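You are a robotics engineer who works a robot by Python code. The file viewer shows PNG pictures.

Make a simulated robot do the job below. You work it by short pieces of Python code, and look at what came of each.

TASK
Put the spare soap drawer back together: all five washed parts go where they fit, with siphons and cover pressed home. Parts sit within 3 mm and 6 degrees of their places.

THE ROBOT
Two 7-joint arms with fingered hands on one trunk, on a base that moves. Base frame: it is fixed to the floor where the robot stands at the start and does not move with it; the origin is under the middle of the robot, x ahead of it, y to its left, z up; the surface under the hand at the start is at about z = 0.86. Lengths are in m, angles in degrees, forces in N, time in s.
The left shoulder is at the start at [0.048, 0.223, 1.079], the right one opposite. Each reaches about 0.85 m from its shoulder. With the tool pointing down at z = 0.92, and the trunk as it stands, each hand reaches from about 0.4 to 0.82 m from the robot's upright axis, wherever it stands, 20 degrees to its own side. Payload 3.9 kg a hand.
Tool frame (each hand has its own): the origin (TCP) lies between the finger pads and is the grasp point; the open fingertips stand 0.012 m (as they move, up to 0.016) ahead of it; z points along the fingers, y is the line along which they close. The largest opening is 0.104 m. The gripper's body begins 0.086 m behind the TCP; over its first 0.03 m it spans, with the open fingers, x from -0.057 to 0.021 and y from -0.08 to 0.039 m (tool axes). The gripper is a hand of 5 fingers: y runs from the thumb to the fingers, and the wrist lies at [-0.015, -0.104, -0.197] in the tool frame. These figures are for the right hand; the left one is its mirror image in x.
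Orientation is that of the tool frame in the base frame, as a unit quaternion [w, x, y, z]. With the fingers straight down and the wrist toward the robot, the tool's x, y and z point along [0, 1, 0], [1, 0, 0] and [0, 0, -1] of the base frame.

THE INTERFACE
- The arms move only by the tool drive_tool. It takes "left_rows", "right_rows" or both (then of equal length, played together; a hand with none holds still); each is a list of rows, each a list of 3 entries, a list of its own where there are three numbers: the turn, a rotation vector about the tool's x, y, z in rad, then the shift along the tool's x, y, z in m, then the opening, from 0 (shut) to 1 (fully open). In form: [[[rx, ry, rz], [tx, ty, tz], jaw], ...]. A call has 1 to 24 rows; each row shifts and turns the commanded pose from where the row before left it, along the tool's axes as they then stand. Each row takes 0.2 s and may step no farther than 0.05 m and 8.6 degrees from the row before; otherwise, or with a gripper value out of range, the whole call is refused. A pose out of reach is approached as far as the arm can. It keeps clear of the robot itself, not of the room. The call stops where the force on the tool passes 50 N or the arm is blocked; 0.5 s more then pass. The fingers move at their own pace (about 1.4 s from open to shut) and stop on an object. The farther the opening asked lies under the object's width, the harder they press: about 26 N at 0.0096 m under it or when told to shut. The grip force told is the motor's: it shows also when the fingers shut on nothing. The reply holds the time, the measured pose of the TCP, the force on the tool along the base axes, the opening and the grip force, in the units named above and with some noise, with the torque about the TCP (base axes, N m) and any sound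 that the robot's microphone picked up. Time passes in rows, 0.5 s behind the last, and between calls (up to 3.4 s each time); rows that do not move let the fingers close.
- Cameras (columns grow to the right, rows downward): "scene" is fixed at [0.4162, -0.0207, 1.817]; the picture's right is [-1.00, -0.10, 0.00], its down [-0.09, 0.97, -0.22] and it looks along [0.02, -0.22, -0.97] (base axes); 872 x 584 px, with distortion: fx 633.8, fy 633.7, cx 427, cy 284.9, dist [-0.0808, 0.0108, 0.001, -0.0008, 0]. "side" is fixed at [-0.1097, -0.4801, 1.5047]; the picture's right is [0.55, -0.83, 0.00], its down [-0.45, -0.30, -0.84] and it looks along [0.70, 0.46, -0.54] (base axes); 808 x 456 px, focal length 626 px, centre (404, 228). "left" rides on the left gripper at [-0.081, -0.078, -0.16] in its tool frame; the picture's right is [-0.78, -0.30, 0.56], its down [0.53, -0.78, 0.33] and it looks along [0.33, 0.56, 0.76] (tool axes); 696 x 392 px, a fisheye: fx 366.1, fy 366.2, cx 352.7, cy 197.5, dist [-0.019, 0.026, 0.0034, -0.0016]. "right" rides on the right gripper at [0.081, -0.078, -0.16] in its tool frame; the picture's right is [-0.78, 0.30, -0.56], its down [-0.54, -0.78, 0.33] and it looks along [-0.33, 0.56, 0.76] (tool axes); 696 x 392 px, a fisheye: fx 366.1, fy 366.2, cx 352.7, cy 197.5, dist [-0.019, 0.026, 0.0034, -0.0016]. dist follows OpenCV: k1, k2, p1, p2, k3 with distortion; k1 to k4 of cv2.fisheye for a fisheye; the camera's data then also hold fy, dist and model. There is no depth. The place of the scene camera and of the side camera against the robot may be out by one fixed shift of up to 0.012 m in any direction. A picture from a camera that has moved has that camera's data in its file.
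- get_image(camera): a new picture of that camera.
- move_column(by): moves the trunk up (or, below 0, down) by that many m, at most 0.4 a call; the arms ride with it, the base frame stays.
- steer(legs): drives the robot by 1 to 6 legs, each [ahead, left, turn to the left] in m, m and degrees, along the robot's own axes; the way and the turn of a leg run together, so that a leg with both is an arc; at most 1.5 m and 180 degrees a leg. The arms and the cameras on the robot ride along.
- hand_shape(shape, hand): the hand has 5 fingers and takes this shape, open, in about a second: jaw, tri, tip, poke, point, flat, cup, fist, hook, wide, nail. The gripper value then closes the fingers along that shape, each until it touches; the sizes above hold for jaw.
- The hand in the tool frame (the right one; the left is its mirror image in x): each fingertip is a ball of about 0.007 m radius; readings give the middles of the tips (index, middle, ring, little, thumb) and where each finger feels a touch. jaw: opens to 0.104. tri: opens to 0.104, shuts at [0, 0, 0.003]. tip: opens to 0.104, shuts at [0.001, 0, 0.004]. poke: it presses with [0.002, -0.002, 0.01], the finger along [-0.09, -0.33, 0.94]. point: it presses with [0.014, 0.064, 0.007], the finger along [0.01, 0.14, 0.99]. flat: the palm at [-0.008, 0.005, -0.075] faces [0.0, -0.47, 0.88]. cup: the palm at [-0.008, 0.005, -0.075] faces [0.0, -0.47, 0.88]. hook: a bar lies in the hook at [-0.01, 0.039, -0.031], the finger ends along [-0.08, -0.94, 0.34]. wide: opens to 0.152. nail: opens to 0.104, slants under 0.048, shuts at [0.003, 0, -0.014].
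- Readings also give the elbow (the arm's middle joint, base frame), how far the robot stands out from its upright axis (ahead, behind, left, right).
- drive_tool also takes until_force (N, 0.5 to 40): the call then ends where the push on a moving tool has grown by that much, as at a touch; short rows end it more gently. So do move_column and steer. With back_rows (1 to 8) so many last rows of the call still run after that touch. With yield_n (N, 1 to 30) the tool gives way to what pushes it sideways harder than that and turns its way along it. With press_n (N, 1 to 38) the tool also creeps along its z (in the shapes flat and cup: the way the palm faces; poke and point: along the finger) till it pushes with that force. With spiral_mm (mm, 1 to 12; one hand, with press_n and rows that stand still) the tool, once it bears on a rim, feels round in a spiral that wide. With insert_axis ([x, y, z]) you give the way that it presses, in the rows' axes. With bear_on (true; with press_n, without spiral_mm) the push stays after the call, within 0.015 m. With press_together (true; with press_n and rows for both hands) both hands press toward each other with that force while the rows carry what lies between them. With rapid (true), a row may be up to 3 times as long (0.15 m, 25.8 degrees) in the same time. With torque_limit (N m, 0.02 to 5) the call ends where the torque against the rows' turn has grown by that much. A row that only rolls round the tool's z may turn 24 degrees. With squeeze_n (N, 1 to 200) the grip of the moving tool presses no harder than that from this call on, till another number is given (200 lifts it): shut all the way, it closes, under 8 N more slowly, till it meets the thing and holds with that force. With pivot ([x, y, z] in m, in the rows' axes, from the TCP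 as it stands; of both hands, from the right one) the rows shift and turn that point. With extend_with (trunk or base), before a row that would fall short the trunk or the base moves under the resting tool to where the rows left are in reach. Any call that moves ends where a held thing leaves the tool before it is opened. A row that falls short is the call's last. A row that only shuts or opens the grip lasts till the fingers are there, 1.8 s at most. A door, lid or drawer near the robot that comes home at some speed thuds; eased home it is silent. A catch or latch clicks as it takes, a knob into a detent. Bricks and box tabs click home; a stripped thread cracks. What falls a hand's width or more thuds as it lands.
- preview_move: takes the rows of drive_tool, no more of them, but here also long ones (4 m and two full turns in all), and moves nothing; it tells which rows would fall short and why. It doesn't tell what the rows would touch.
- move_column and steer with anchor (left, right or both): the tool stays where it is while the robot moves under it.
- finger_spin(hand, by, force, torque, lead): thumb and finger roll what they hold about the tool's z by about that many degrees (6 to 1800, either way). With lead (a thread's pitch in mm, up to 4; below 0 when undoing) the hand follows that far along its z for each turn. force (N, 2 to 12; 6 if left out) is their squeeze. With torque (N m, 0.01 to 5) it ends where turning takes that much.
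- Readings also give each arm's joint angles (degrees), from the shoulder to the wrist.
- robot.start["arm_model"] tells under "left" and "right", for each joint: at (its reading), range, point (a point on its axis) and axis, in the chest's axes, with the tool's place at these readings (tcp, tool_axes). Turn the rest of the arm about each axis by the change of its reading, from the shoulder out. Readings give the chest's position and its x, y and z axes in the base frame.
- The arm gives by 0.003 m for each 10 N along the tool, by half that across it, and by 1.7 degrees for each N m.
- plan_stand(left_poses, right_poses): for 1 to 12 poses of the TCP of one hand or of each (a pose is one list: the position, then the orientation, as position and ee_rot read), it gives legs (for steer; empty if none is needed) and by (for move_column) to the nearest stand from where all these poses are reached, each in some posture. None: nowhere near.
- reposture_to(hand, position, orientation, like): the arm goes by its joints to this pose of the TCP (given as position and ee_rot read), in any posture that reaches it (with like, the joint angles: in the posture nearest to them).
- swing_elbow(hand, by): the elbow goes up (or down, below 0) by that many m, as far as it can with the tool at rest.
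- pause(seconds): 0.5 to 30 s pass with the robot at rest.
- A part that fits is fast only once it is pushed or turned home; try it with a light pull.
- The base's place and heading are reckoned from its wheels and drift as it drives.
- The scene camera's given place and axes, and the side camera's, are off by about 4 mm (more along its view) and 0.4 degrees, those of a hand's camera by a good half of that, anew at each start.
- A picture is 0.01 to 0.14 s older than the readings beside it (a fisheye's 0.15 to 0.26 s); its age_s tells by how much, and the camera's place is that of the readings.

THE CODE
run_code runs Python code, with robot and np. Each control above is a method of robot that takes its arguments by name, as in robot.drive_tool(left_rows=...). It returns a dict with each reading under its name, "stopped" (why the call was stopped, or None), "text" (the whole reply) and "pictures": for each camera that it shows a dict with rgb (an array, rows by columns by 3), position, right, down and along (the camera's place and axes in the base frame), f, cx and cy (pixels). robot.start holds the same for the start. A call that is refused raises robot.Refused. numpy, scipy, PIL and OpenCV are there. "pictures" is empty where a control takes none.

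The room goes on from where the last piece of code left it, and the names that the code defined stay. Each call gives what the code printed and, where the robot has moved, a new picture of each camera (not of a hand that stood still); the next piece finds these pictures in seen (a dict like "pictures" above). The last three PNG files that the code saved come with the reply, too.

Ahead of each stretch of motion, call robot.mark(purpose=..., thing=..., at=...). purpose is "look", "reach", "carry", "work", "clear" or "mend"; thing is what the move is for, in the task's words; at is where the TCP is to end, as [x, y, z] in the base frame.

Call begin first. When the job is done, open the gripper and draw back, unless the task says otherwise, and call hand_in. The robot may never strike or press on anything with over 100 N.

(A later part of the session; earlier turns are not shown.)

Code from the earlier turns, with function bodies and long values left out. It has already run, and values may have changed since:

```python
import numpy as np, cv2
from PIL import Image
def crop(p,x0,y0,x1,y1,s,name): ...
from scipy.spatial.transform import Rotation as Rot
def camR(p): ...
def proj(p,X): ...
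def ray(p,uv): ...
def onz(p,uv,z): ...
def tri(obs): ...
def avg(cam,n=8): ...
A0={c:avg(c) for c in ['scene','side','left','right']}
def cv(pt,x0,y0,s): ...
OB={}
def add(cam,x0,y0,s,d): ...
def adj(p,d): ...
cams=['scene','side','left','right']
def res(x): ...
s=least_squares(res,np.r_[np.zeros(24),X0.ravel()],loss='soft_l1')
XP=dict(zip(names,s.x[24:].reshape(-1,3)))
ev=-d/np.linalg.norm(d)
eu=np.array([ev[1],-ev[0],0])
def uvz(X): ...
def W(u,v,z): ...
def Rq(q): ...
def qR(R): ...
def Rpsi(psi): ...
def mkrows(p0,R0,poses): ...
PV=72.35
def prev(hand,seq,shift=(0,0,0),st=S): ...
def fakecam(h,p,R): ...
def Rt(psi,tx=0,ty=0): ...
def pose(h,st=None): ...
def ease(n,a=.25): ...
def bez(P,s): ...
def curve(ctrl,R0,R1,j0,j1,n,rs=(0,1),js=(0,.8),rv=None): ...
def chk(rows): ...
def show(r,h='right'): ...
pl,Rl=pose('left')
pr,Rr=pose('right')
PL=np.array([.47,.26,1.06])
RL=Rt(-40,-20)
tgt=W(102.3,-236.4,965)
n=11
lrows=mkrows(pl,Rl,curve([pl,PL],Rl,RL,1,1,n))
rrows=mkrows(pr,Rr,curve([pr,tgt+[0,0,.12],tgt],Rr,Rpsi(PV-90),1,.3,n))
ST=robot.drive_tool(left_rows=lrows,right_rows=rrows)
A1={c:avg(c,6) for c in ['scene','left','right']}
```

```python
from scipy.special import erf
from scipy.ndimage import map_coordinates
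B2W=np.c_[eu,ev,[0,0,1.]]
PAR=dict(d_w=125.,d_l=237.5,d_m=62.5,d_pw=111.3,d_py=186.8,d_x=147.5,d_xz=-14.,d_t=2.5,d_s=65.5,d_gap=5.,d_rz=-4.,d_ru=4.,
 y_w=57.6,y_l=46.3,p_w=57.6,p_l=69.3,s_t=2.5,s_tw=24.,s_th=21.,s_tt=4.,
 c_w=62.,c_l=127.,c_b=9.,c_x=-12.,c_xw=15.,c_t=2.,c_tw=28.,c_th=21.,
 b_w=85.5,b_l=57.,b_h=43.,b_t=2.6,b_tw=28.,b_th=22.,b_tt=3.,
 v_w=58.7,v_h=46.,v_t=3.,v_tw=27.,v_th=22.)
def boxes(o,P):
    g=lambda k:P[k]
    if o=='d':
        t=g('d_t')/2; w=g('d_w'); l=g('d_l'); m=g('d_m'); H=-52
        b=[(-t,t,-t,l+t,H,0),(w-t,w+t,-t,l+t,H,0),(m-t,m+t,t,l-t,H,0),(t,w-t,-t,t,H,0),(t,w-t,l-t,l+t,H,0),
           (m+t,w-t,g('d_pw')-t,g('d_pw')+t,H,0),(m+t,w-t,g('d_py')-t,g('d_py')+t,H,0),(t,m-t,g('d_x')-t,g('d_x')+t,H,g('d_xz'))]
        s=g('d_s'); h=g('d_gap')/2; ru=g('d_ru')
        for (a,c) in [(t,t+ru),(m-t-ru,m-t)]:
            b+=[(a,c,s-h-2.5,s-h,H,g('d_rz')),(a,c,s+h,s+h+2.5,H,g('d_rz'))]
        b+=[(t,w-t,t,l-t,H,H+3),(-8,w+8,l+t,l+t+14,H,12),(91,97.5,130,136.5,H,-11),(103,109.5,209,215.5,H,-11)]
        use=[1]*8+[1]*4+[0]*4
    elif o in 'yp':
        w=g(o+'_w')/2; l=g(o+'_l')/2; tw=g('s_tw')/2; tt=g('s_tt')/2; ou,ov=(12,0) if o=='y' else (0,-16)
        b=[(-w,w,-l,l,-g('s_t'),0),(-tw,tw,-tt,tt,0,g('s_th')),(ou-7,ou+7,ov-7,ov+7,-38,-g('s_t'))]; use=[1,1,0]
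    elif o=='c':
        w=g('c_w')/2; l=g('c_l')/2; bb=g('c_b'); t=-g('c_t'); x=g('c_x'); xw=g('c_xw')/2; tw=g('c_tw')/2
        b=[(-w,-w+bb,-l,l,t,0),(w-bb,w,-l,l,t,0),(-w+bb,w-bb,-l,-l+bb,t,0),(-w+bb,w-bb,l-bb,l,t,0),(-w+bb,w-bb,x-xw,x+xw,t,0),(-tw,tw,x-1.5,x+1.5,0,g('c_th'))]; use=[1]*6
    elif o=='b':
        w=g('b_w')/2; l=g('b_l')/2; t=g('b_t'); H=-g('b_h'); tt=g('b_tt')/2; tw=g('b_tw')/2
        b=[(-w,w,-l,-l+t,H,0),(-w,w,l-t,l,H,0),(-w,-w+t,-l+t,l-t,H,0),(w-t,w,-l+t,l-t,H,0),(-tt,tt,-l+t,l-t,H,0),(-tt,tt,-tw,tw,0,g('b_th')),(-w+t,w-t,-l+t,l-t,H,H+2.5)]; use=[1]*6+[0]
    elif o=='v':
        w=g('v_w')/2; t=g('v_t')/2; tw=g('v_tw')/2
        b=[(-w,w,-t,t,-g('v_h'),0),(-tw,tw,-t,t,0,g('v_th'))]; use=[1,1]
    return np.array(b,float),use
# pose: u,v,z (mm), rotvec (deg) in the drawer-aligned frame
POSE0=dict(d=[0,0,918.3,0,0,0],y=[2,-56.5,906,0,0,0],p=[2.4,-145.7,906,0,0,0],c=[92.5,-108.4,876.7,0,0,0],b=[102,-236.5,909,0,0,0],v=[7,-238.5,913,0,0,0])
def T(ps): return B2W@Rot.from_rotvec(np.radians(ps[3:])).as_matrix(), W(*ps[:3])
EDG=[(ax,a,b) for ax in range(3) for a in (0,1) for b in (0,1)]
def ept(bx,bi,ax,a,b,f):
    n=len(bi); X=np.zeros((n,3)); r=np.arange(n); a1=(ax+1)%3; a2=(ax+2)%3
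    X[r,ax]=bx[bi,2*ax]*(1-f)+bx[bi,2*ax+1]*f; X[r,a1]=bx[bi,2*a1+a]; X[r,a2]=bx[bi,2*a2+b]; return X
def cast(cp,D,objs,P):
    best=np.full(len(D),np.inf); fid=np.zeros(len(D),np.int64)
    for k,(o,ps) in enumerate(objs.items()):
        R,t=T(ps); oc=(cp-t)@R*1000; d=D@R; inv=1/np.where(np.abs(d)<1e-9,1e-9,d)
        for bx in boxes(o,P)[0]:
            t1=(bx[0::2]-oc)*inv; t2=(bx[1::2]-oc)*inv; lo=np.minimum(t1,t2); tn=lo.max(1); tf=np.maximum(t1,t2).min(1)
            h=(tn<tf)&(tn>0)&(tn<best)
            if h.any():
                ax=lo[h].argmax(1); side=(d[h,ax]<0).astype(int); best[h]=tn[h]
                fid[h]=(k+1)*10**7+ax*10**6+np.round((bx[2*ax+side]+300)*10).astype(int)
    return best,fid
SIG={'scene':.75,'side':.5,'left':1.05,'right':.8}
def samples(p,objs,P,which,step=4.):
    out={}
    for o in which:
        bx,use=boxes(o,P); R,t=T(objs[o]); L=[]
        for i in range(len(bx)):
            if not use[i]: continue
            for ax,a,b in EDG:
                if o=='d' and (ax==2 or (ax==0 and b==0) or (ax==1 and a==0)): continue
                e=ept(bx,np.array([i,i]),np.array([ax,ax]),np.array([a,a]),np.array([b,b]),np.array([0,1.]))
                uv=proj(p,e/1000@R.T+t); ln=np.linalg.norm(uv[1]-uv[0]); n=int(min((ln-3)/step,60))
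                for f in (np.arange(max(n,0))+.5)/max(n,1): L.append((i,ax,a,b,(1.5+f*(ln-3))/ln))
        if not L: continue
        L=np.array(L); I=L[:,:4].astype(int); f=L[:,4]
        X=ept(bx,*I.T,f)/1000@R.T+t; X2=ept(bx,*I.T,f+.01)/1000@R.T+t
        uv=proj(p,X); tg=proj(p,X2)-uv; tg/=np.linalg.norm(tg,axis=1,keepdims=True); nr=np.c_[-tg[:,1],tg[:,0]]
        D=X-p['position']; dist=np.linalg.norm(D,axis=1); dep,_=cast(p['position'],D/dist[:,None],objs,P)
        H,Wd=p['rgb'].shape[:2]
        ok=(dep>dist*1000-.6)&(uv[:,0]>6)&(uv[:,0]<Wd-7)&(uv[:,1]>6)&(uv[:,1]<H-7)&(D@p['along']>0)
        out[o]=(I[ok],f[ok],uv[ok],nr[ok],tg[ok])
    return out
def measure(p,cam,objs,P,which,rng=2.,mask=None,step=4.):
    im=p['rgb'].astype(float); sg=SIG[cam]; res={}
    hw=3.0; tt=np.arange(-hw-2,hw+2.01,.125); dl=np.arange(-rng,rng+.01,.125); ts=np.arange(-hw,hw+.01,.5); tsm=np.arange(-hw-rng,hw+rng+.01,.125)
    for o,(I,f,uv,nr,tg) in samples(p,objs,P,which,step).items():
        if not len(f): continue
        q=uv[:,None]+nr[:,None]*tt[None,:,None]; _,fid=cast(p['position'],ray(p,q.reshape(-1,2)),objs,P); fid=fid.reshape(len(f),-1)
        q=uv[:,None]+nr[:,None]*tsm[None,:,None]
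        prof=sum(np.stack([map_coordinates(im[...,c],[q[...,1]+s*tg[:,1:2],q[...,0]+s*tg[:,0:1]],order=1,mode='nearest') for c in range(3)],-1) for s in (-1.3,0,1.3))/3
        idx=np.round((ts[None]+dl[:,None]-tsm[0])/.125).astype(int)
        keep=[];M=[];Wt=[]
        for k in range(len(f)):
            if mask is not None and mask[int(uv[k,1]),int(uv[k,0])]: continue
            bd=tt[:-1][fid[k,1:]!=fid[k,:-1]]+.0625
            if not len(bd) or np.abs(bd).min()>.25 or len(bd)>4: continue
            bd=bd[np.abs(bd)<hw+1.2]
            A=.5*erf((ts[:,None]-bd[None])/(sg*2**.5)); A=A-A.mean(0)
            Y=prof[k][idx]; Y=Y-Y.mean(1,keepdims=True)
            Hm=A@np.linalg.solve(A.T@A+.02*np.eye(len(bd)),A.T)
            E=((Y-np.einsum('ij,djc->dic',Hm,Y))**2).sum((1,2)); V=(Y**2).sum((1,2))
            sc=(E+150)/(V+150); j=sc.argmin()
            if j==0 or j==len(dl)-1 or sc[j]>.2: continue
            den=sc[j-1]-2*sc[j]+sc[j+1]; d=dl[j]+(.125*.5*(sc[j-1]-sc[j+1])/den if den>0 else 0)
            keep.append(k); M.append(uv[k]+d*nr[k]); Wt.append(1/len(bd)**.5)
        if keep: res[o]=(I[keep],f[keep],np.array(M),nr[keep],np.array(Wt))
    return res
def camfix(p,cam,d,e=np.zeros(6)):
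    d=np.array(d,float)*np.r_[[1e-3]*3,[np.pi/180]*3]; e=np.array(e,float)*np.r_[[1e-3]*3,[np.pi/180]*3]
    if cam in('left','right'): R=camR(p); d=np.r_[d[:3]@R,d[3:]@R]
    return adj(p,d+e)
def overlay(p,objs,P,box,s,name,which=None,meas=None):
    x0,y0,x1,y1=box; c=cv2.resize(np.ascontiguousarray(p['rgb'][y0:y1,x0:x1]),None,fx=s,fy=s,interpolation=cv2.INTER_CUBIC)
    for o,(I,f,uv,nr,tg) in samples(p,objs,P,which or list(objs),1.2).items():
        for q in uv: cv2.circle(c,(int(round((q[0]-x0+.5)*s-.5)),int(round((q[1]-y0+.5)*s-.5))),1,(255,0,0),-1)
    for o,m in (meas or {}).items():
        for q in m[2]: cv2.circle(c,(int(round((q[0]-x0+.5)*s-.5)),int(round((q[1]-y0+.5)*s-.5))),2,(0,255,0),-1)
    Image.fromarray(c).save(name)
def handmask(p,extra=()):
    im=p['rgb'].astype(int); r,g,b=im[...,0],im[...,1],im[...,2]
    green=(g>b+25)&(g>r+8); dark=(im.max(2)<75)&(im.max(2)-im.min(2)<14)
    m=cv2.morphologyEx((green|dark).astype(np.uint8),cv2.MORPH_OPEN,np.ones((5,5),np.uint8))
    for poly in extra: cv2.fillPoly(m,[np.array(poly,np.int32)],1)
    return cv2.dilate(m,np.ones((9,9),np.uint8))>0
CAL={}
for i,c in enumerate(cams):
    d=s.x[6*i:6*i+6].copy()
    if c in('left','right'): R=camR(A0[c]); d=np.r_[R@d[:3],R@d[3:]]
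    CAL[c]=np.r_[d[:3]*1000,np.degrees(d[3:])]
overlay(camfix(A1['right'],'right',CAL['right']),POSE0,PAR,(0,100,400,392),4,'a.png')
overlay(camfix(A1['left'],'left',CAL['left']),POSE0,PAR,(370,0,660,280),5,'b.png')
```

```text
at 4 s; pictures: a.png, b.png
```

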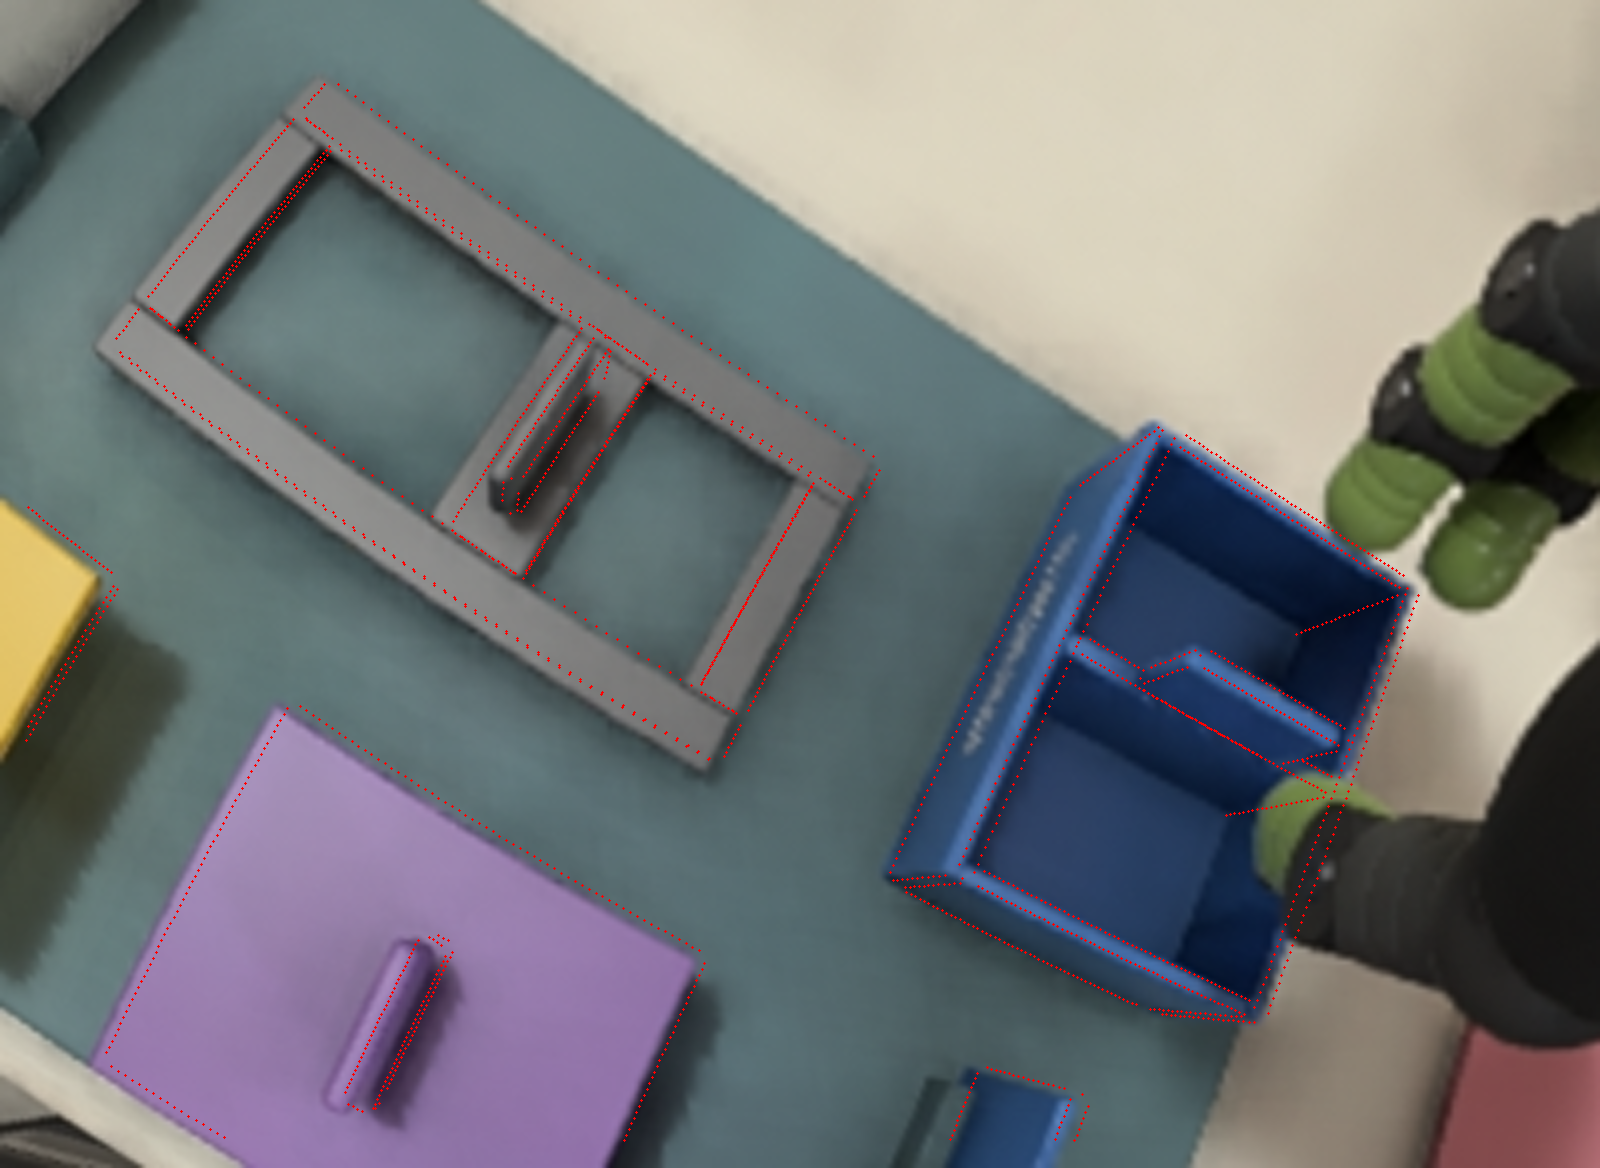

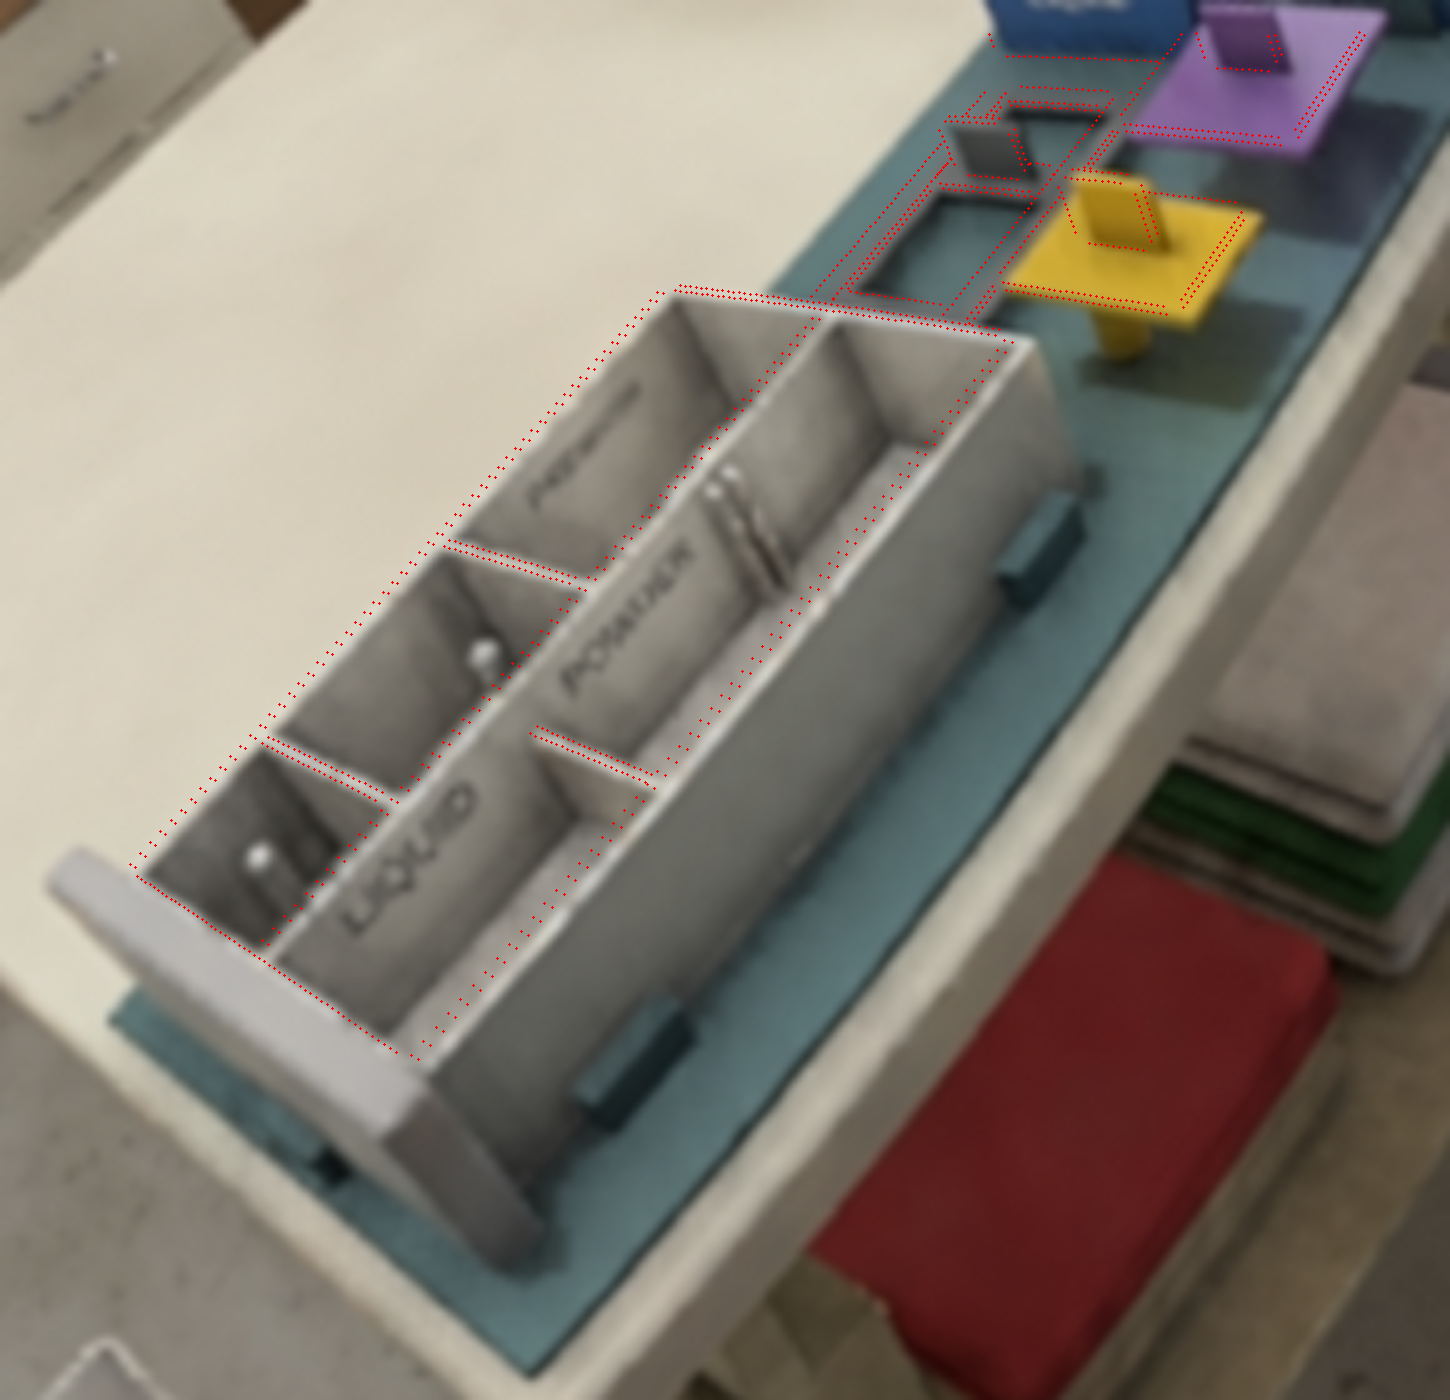

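```python
import time, copy
from scipy.sparse import lil_matrix
POSES={o+'0':np.array(v,float) for o,v in POSE0.items()}
PSIG={o+'0':np.array([50,50,50,.05,.05,20.]) for o in POSE0}
for o in 'ypv': PSIG[o+'0']=np.array([50,50,50,2,2,20.])
ALL0={o:o+'0' for o in POSE0}
VIEWS=[]
def addview(p,cam,objs,which=None,extra=(),name='',esig=None):
    m=handmask(p,extra) if cam in('left','right') else None
    if m is None and extra:
        m=np.zeros(p['rgb'].shape[:2],np.uint8)
        for poly in extra: cv2.fillPoly(m,[np.array(poly,np.int32)],1)
        m=m>0
    v=dict(p=p,cam=cam,objs=dict(objs),which=which or list(objs),mask=m,e=np.zeros(6),name=name,esig=np.array(esig if esig is not None else ([.4]*3+[.06]*3 if cam in('left','right') else [.01]*3+[.001]*3)))
    VIEWS.append(v); return v
addview(A0['scene'],'scene',ALL0,extra=[[(275,435),(420,435),(420,540),(315,530),(275,500)]],name='sc0')
addview(A1['scene'],'scene',ALL0,which=['d','y','p','c'],name='sc1')
addview(A0['side'],'side',ALL0,name='si0')
addview(A0['left'],'left',ALL0,name='l0'); addview(A0['right'],'right',ALL0,name='r0')
addview(A1['left'],'left',ALL0,name='l1'); addview(A1['right'],'right',ALL0,name='r1')
VIEWS[5]['e'][:]=0
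CSIG={'scene':[8]*3+[.4]*3,'side':[8]*3+[.4]*3,'left':[2]*3+[.25]*3,'right':[2]*3+[.25]*3}
FREE=[k for k in PAR if k not in('d_t','d_gap','d_ru','s_t','c_t','b_t','b_tt','v_t','s_tt','d_rz')]
PAR0=dict(PAR)
def vcam(v): return camfix(v['p'],v['cam'],CAL[v['cam']],v['e'])
def vobjs(v): return {o:POSES[k] for o,k in v['objs'].items()}
def remeasure(vs,rng):
    for v in vs: v['m']=measure(vcam(v),v['cam'],vobjs(v),PAR,v['which'],rng,v['mask'])
def vres(v):
    p=vcam(v); r=[np.zeros(0)]
    for o,(I,f,M,nr,w) in v['m'].items():
        R,t=T(POSES[v['objs'][o]]); r.append(((proj(p,ept(boxes(o,PAR)[0],*I.T,f)/1000@R.T+t)-M)*nr).sum(1)*w)
    return np.concatenate(r)
PPRI={}
def solve(vs,cal=True,poses=None,pars=(),its=3,sc=.4,ev_=True):
    items=[]
    if cal: items+=[('c',c,i) for c in CAL for i in range(6)]
    items+=[('p',k,i) for k in (poses if poses is not None else POSES) for i in range(6)]
    items+=[('d',k,0) for k in pars]
    if ev_: items+=[('e',j,i) for j in range(len(vs)) for i in range(6)]
    def get(it): return CAL[it[1]][it[2]] if it[0]=='c' else POSES[it[1]][it[2]] if it[0]=='p' else PAR[it[1]] if it[0]=='d' else vs[it[1]]['e'][it[2]]
    def put(it,x):
        if it[0]=='c': CAL[it[1]][it[2]]=x
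        elif it[0]=='p': POSES[it[1]][it[2]]=x
        elif it[0]=='d': PAR[it[1]]=x
        else: vs[it[1]]['e'][it[2]]=x
    def prior(it):
        if it[0]=='c': return 0,CSIG[it[1]][it[2]]
        if it[0]=='p': return PPRI.setdefault(it[1],POSES[it[1]].copy())[it[2]],PSIG[it[1]][it[2]]
        if it[0]=='d': return PAR0[it[1]],2.
        return 0,vs[it[1]]['esig'][it[2]]
    for _ in range(its):
        H=np.zeros((len(items),)*2); g=np.zeros(len(items))
        for j,v in enumerate(vs):
            r=vres(v)
            if not len(r): continue
            act=[n for n,it in enumerate(items) if (it[0]=='c' and it[1]==v['cam']) or (it[0]=='p' and it[1] in v['objs'].values()) or it[0]=='d' or (it[0]=='e' and it[1]==j)]
            J=np.zeros((len(r),len(act)))
            for a,n in enumerate(act):
                x=get(items[n]); put(items[n],x+.01); J[:,a]=(vres(v)-r)/.01; put(items[n],x)
            w=1/(1+(r/sc)**2)/.8**2
            H[np.ix_(act,act)]+=J.T@(J*w[:,None]); g[act]+=J.T@(w*r)
        for n,it in enumerate(items):
            m,sg=prior(it); H[n,n]+=1/sg**2; g[n]+=(get(it)-m)/sg**2
        dx=-np.linalg.solve(H,g)
        for n,it in enumerate(items): put(it,get(it)+dx[n])
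    return dict(zip(items,np.sqrt(np.diag(np.linalg.inv(H)))))
def report(vs):
    for v in vs: r=vres(v); print(v['name'],len(r),'mad %.2f'%(1.48*np.median(np.abs(r))),np.round(v['e'],2))
t0=time.time()
for rng,sc in [(4,1.5),(3,.8),(1.5,.4),(1.5,.3)]:
    remeasure(VIEWS,rng); sd=solve(VIEWS,pars=FREE,sc=sc); print(time.time()-t0)
report(VIEWS)
for c in CAL: print(c,np.round(CAL[c],2),np.round([sd['c',c,i] for i in range(6)],2))
for k in POSES: print(k,np.round(POSES[k],2),np.round([sd['p',k,i] for i in range(6)],2))
print({k:round(float(v),2) for k,v in PAR.items()})
v=VIEWS[6]; overlay(vcam(v),vobjs(v),PAR,(0,100,400,392),4,'a.png')
v=VIEWS[5]; overlay(vcam(v),vobjs(v),PAR,(370,0,660,280),5,'b.png')
v=VIEWS[2]; overlay(vcam(v),vobjs(v),PAR,(290,180,630,440),5,'c.png')
```

```text
13.17687726020813
25.26141619682312
36.11632823944092
44.99921202659607
sc0 670 mad 0.08 [ 0.  0. -0.  0. -0.  0.]
sc1 664 mad 0.07 [-0. -0.  0. -0.  0. -0.]
si0 648 mad 0.10 [-0.  0. -0.  0.  0.  0.]
l0 695 mad 0.17 [-0.19 -0.09 -0.24 -0.02  0.05  0.01]
r0 500 mad 0.14 [-0.1   0.14  0.04  0.02  0.02  0.04]
l1 426 mad 0.22 [ 0.18  0.09  0.34 -0.02 -0.06  0.02]
r1 681 mad 0.19 [ 0.13 -0.16 -0.12 -0.03 -0.   -0.03]
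scene [-2.16  6.03 -4.76  0.19  0.17  0.31] [3.2  2.86 2.01 0.17 0.2  0.12]
side [-1.62  3.33 -4.93  0.06  0.09  0.06] [2.33 2.27 2.56 0.11 0.15 0.14]
left [-2.48  0.69 -0.32 -0.15 -0.29 -0.16] [1.36 1.25 1.24 0.11 0.11 0.1 ]
right [-1.12 -0.97  2.19 -0.05  0.1  -0.23] [1.09 1.23 1.28 0.11 0.1  0.11]
d0 [ -1.34   3.07 918.13   0.01  -0.     0.24] [0.95 1.06 1.36 0.05 0.05 0.13]
y0 [  1.36 -53.38 905.43  -0.04  -2.24   0.37] [0.97 1.07 1.37 0.62 0.74 0.36]
p0 [   2.09 -142.84  905.09   -1.09   -0.6     0.52] [1.01 1.1  1.36 0.34 0.53 0.19]
c0 [  92.19 -104.78  877.05   -0.      0.      0.06] [0.98 1.08 1.38 0.05 0.05 0.14]
b0 [ 102.79 -233.01  907.81    0.      0.      0.26] [1.06 1.14 1.38 0.05 0.05 0.17]
v0 [   6.66 -236.33  910.66   -0.51    0.08    1.53] [1.29 1.19 1.68 0.71 1.02 0.99]
{'d_w': 126.34, 'd_l': 237.11, 'd_m': 63.14, 'd_pw': 111.13, 'd_py': 186.25, 'd_x': 147.71, 'd_xz': -14.18, 'd_t': 2.5, 'd_s': 65.5, 'd_gap': 5.0, 'd_rz': -4.0, 'd_ru': 4.0, 'y_w': 58.2, 'y_l': 46.24, 'p_w': 57.65, 'p_l': 69.36, 's_t': 2.5, 's_tw': 22.97, 's_th': 21.48, 's_tt': 4.0, 'c_w': 62.22, 'c_l': 126.45, 'c_b': 9.22, 'c_x': -11.94, 'c_xw': 17.64, 'c_t': 2.0, 'c_tw': 27.7, 'c_th': 20.18, 'b_w': 84.66, 'b_l': 57.97, 'b_h': 39.72, 'b_t': 2.6, 'b_tw': 27.9, 'b_th': 21.8, 'b_tt': 3.0, 'v_w': 60.41, 'v_h': 46.19, 'v_t': 3.0, 'v_tw': 26.91, 'v_th': 22.73}
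at 4 s; pictures: a.png, b.png, c.png
```

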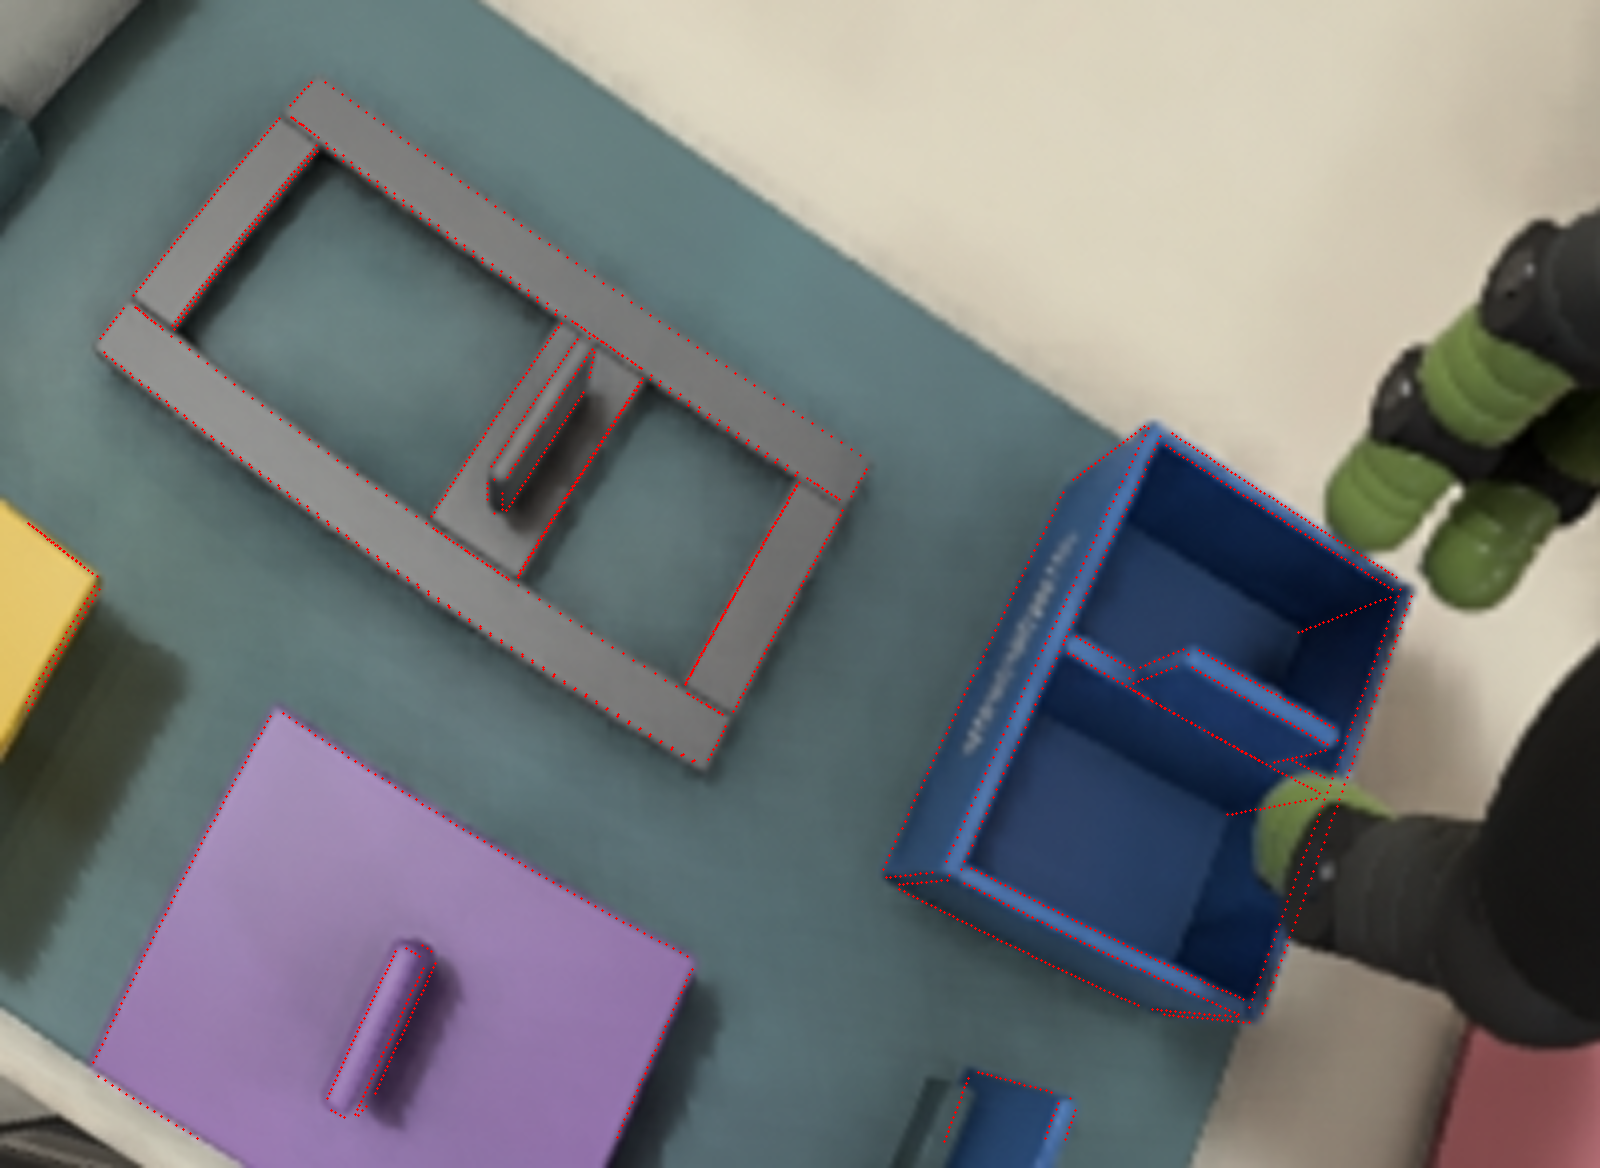

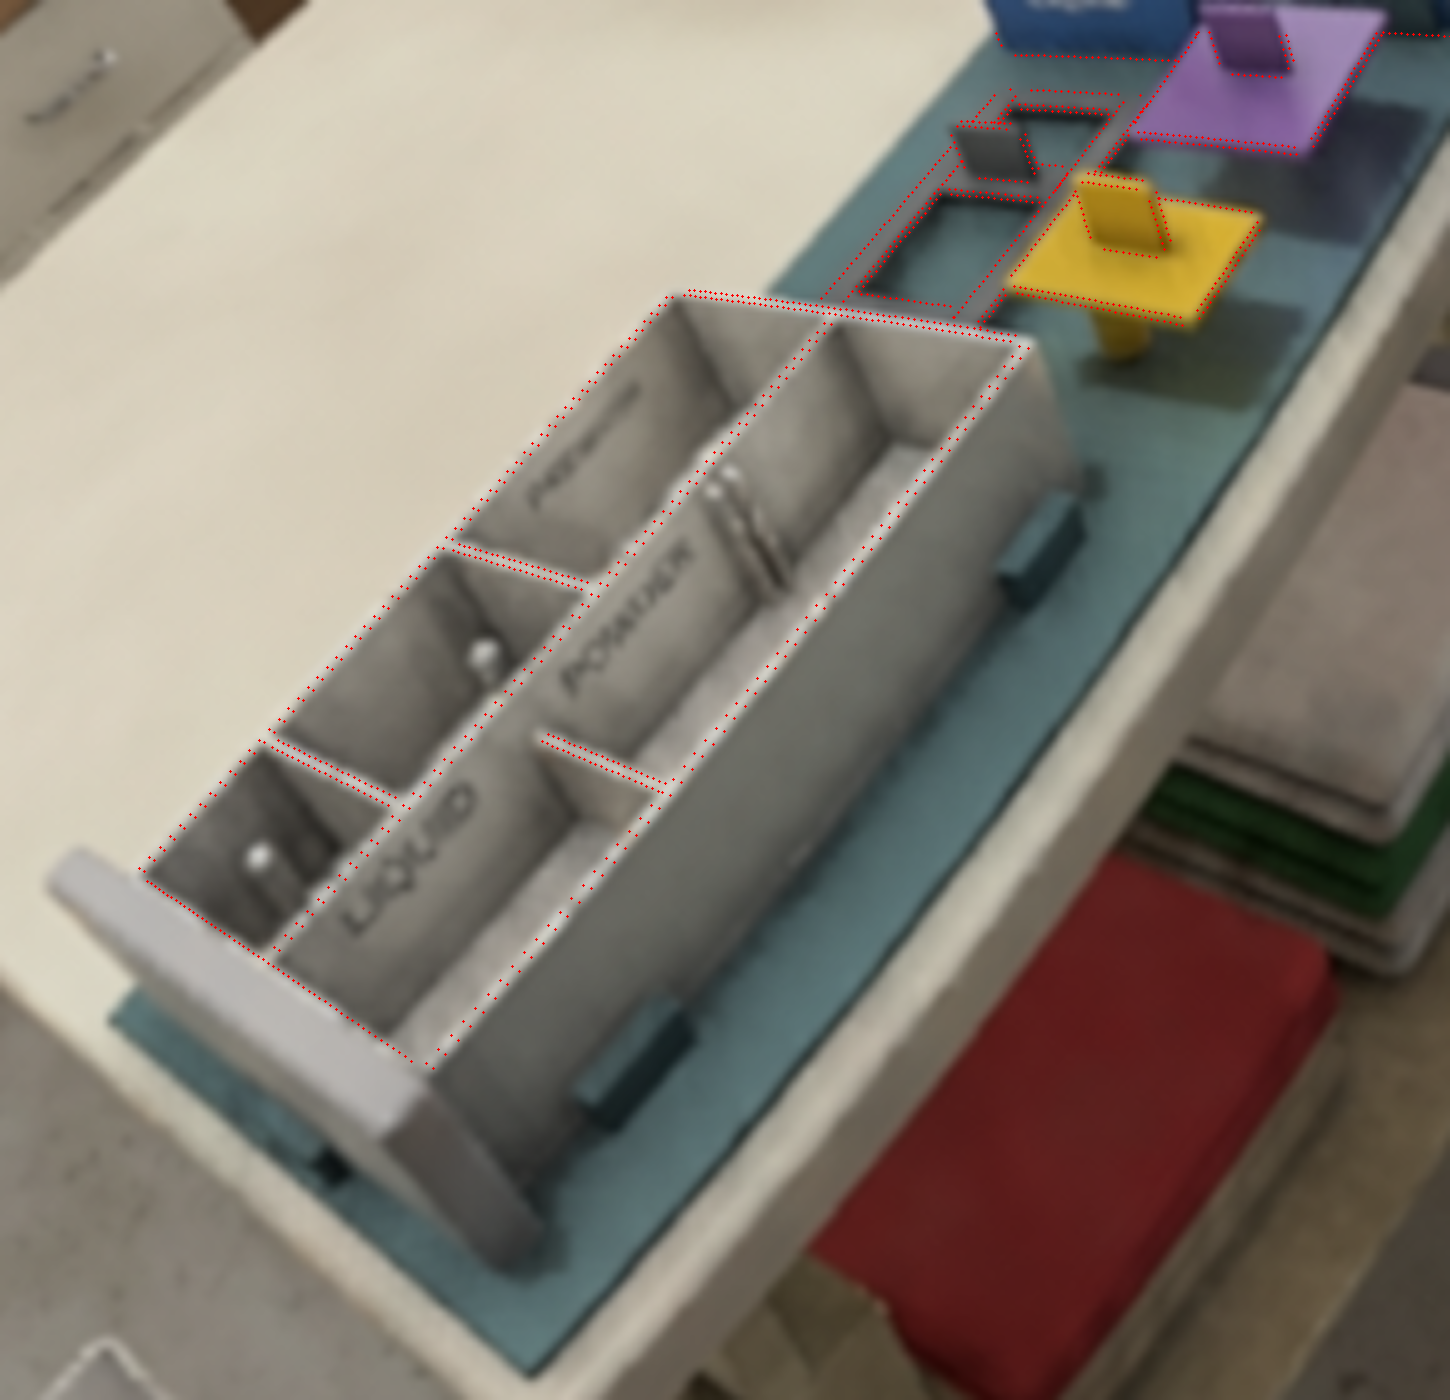

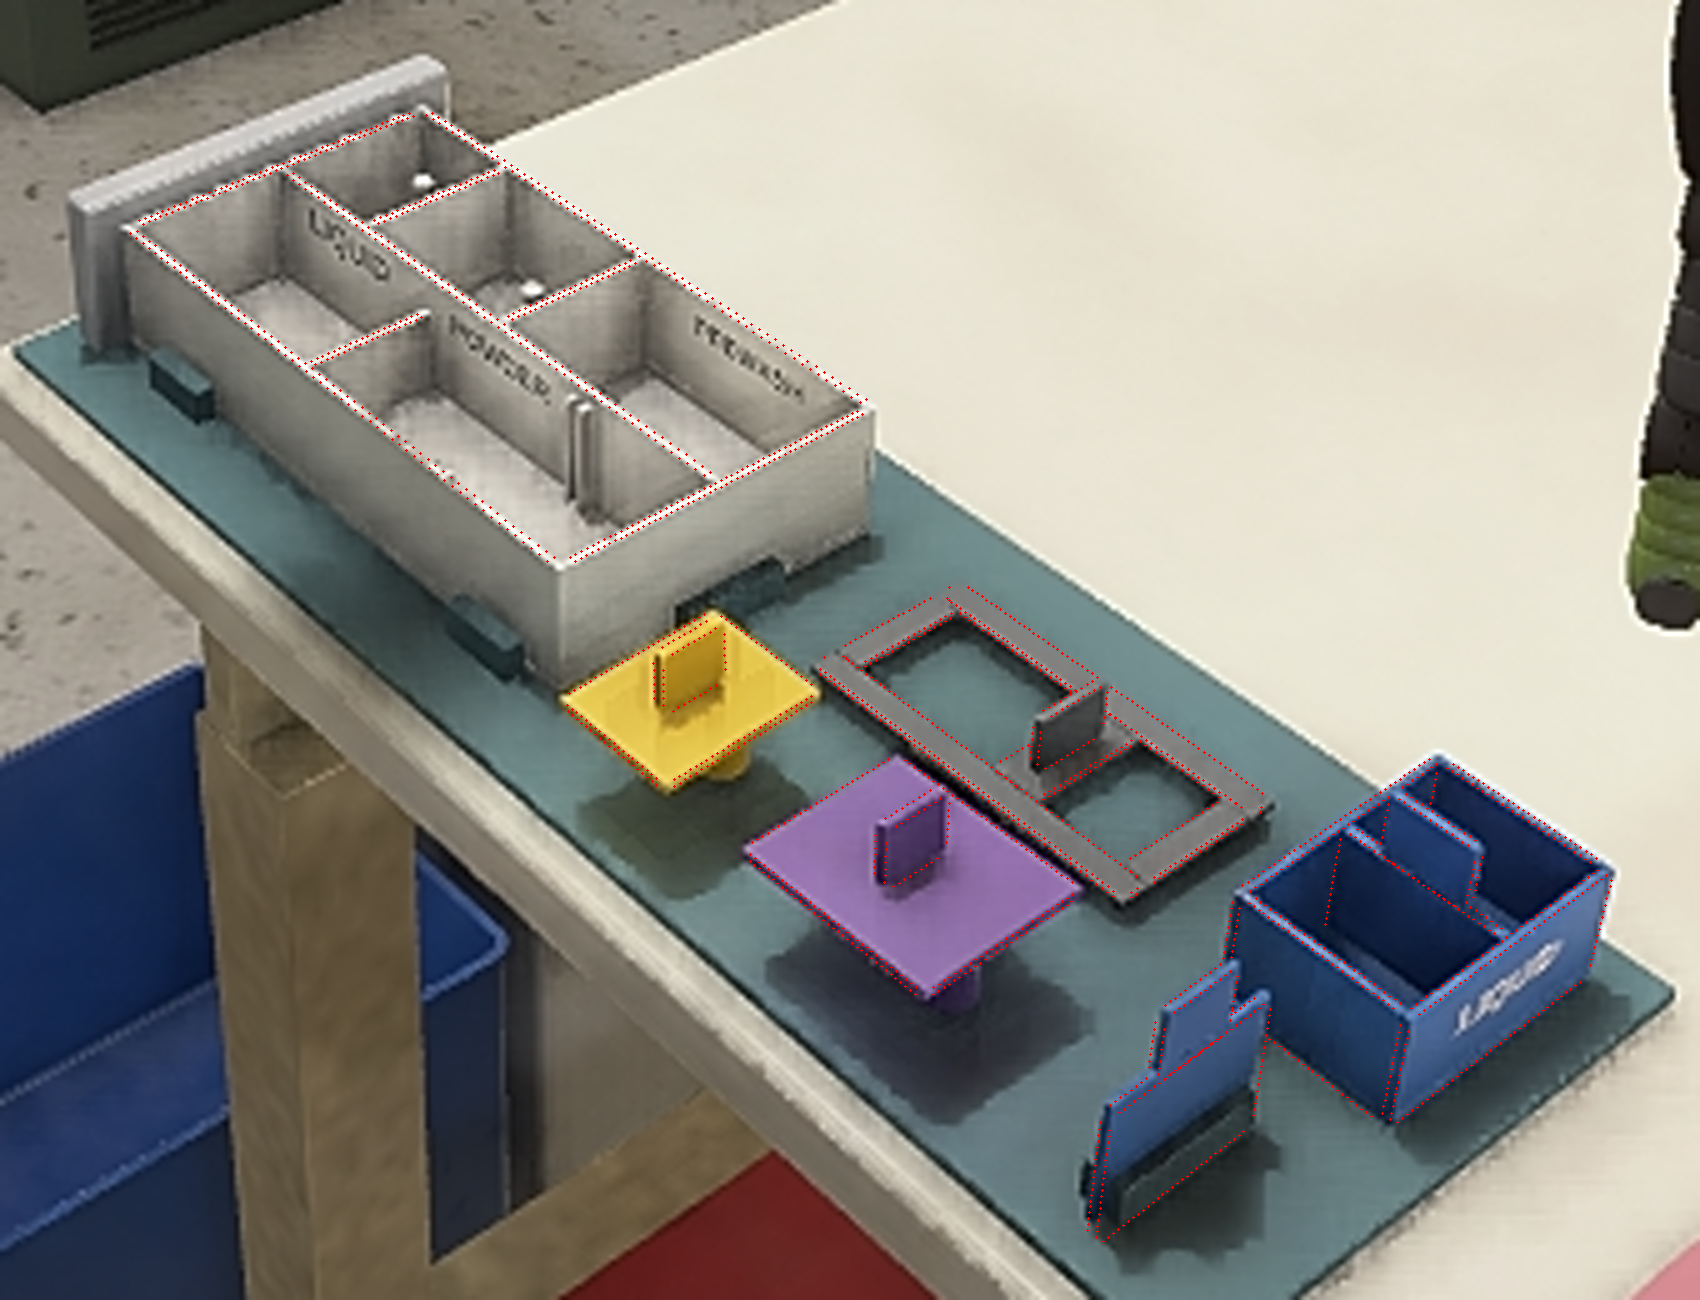

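```python
def tipsoverlay(p,st,box,s,name):
    x0,y0,x1,y1=box; c=cv2.resize(np.ascontiguousarray(p['rgb'][y0:y1,x0:x1]),None,fx=s,fy=s,interpolation=cv2.INTER_CUBIC)
    pp,R=pose('right',st)
    for t in np.array(st['right_fingertips'])[[0,1,4]]:
        X=pp+R@t; q=proj(p,X)[0]; rad=.007/np.linalg.norm(X-p['position'])*p['f']*s
        cv2.circle(c,(int((q[0]-x0+.5)*s),int((q[1]-y0+.5)*s)),int(rad),(255,0,0),1)
    Image.fromarray(c).save(name)
tipsoverlay(vcam(VIEWS[6]),ST,(290,170,420,350),7,'a.png')
def loc(X,key='d0'): R,t=T(POSES[key]); return np.round((np.atleast_2d(X)-t)@R*1000,1)
V={v['name']:vcam(v) for v in VIEWS}
vn={'scene':'sc0','side':'si0','left':'l0','right':'r0'}
for n,e in [('postP',(484,655)),('postY',(259,856))]:
    X,rr=tri([(V[vn[c]],uv) for c,uv in OB[n].items()]+[(V['l1'],cv(e,370,0,5))]); print(n,loc(X),rr)
X,rr=tri([(V['si0'],cv((927,642),290,180,8)),(V['l0'],cv((1030,568),340,135,7)),(V['r0'],cv((403,172),0,0,5)),(V['sc0'],cv((727,455),200,330,6)),(V['l1'],cv((722,481),370,0,5))]); print('rib',loc(X),rr)
X,rr=tri([(V['si0'],cv((488,455),395,295,12)),(V['l1'],cv((1123,345),370,0,5))]); print('ytube',loc(X,'y0'),uvz(X),rr)
```

```text
postP [[ 95.1 133.1 -11.8]] [array([0. , 0.1]), array([0.3, 0.2]), array([-0.2, -0.3]), array([-0.3, -0.1]), array([ 0.2, -0.1])]
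postY [[106.7 211.8 -10.6]] [array([-0.2, -0. ]), array([-0.3, -0.1]), array([ 0.3, -0.1]), array([0.2, 0.1])]
rib [[59.7 64.7 -4.1]] [array([-0.2,  0.1]), array([-0.4, -0. ]), array([-0.,  0.]), array([ 0.1, -0.5]), array([-0.2, -0. ])]
ytube [[ 13.7  -0.6 -35.7]] [[ 16.5 -53.9 870.3]] [array([-0.1,  0.1]), array([-0.1, -0.1])]
at 4 s; pictures: a.png
```

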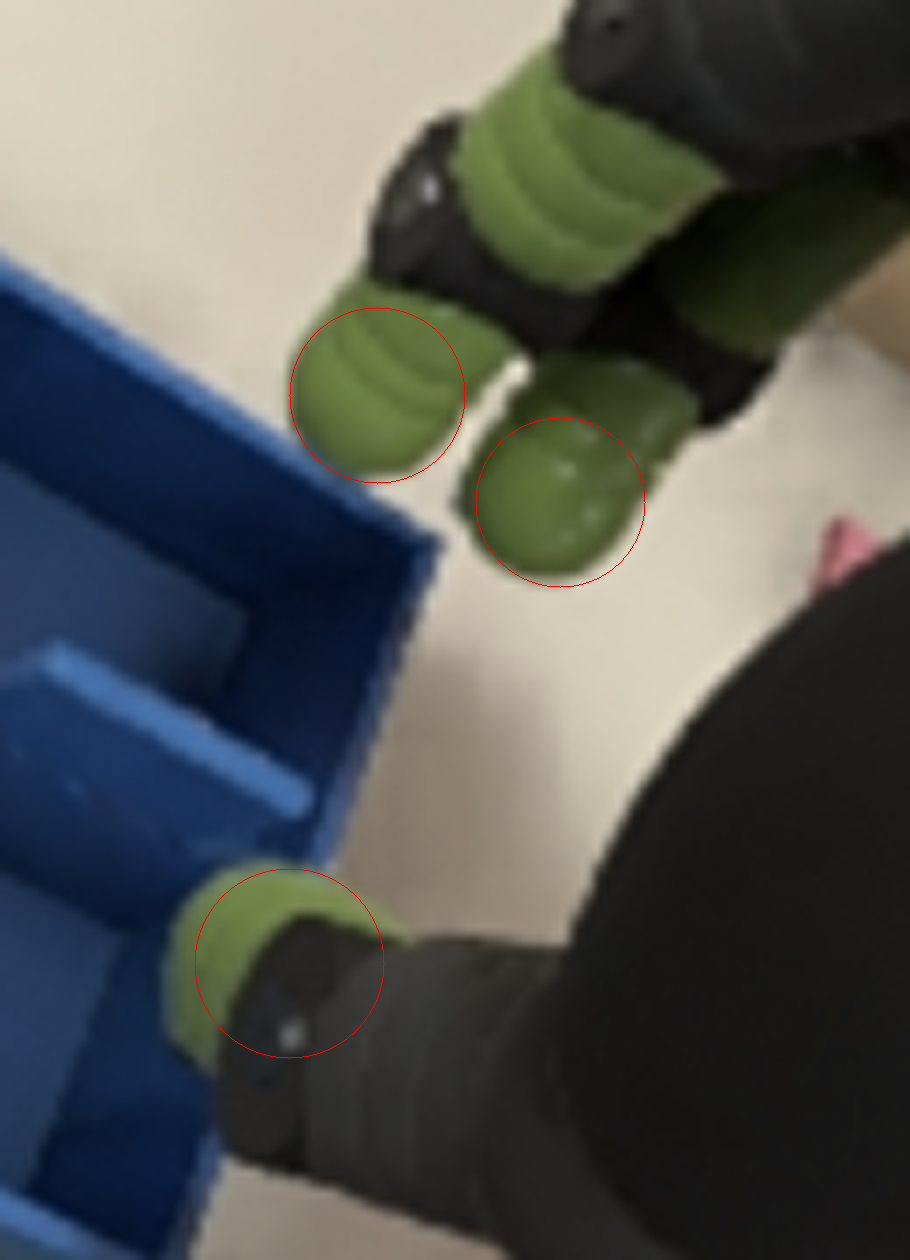

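```python
def drive(poses,**kw):
    global ST
    p,R=pose('right'); rows=mkrows(p,R,poses); ST=robot.drive_tool(right_rows=rows,**kw); show(ST); return ST
p,R=pose('right'); g=W(103.2,-232.8,922.5); Rg=Rpsi(PV-90+.26)
robot.mark(purpose='reach',thing='liquid cup',at=g.tolist())
drive(curve([p,np.r_[g[:2],g[2]+.02],g],R,Rg,.3,.2,4,rs=(0,.6))+[(g,Rg,.2),(g,Rg,0)],squeeze_n=15)
```

```text
t 6.8 stopped None
right uvz [ 101.9 -234.2  922.8] psi -17.57 z axis [ 0.004 -0.002 -1.   ] F [0.0, 0.6, 0.4] T [0.0, -0.04, 0.0] w 0.0 grip 15.2
 tips [[0.0076, 0.0061, 0.0053], [-0.0089, 0.0071, 0.0038], [-0.0248, -0.0069, -0.0584], [-0.0359, -0.0075, -0.0634], [0.0002, -0.0075, 0.0025]] 
 joints [93.2, 67.7, -76.6, 114.9, 58.8, -82.8, 64.2] chest [0.009, 0.0001, 1.0822] base [-0.0008, 0.0001, -0.1]
 > left_mean force: [-0.15, 0.28, 0.36]
 > right_mean force: [0.11, 0.05, 0.36]
 > right_touch: [[0.0075, 0.0013, 0.0047], [-0.0094, 0.0017, 0.0038], -, -, [-0.0005, -0.0017, 0.004]]
 > right joints allow a turn about the tool's z of: [130.0, -210.0]
at 7 s; pictures: scene, right, side
```

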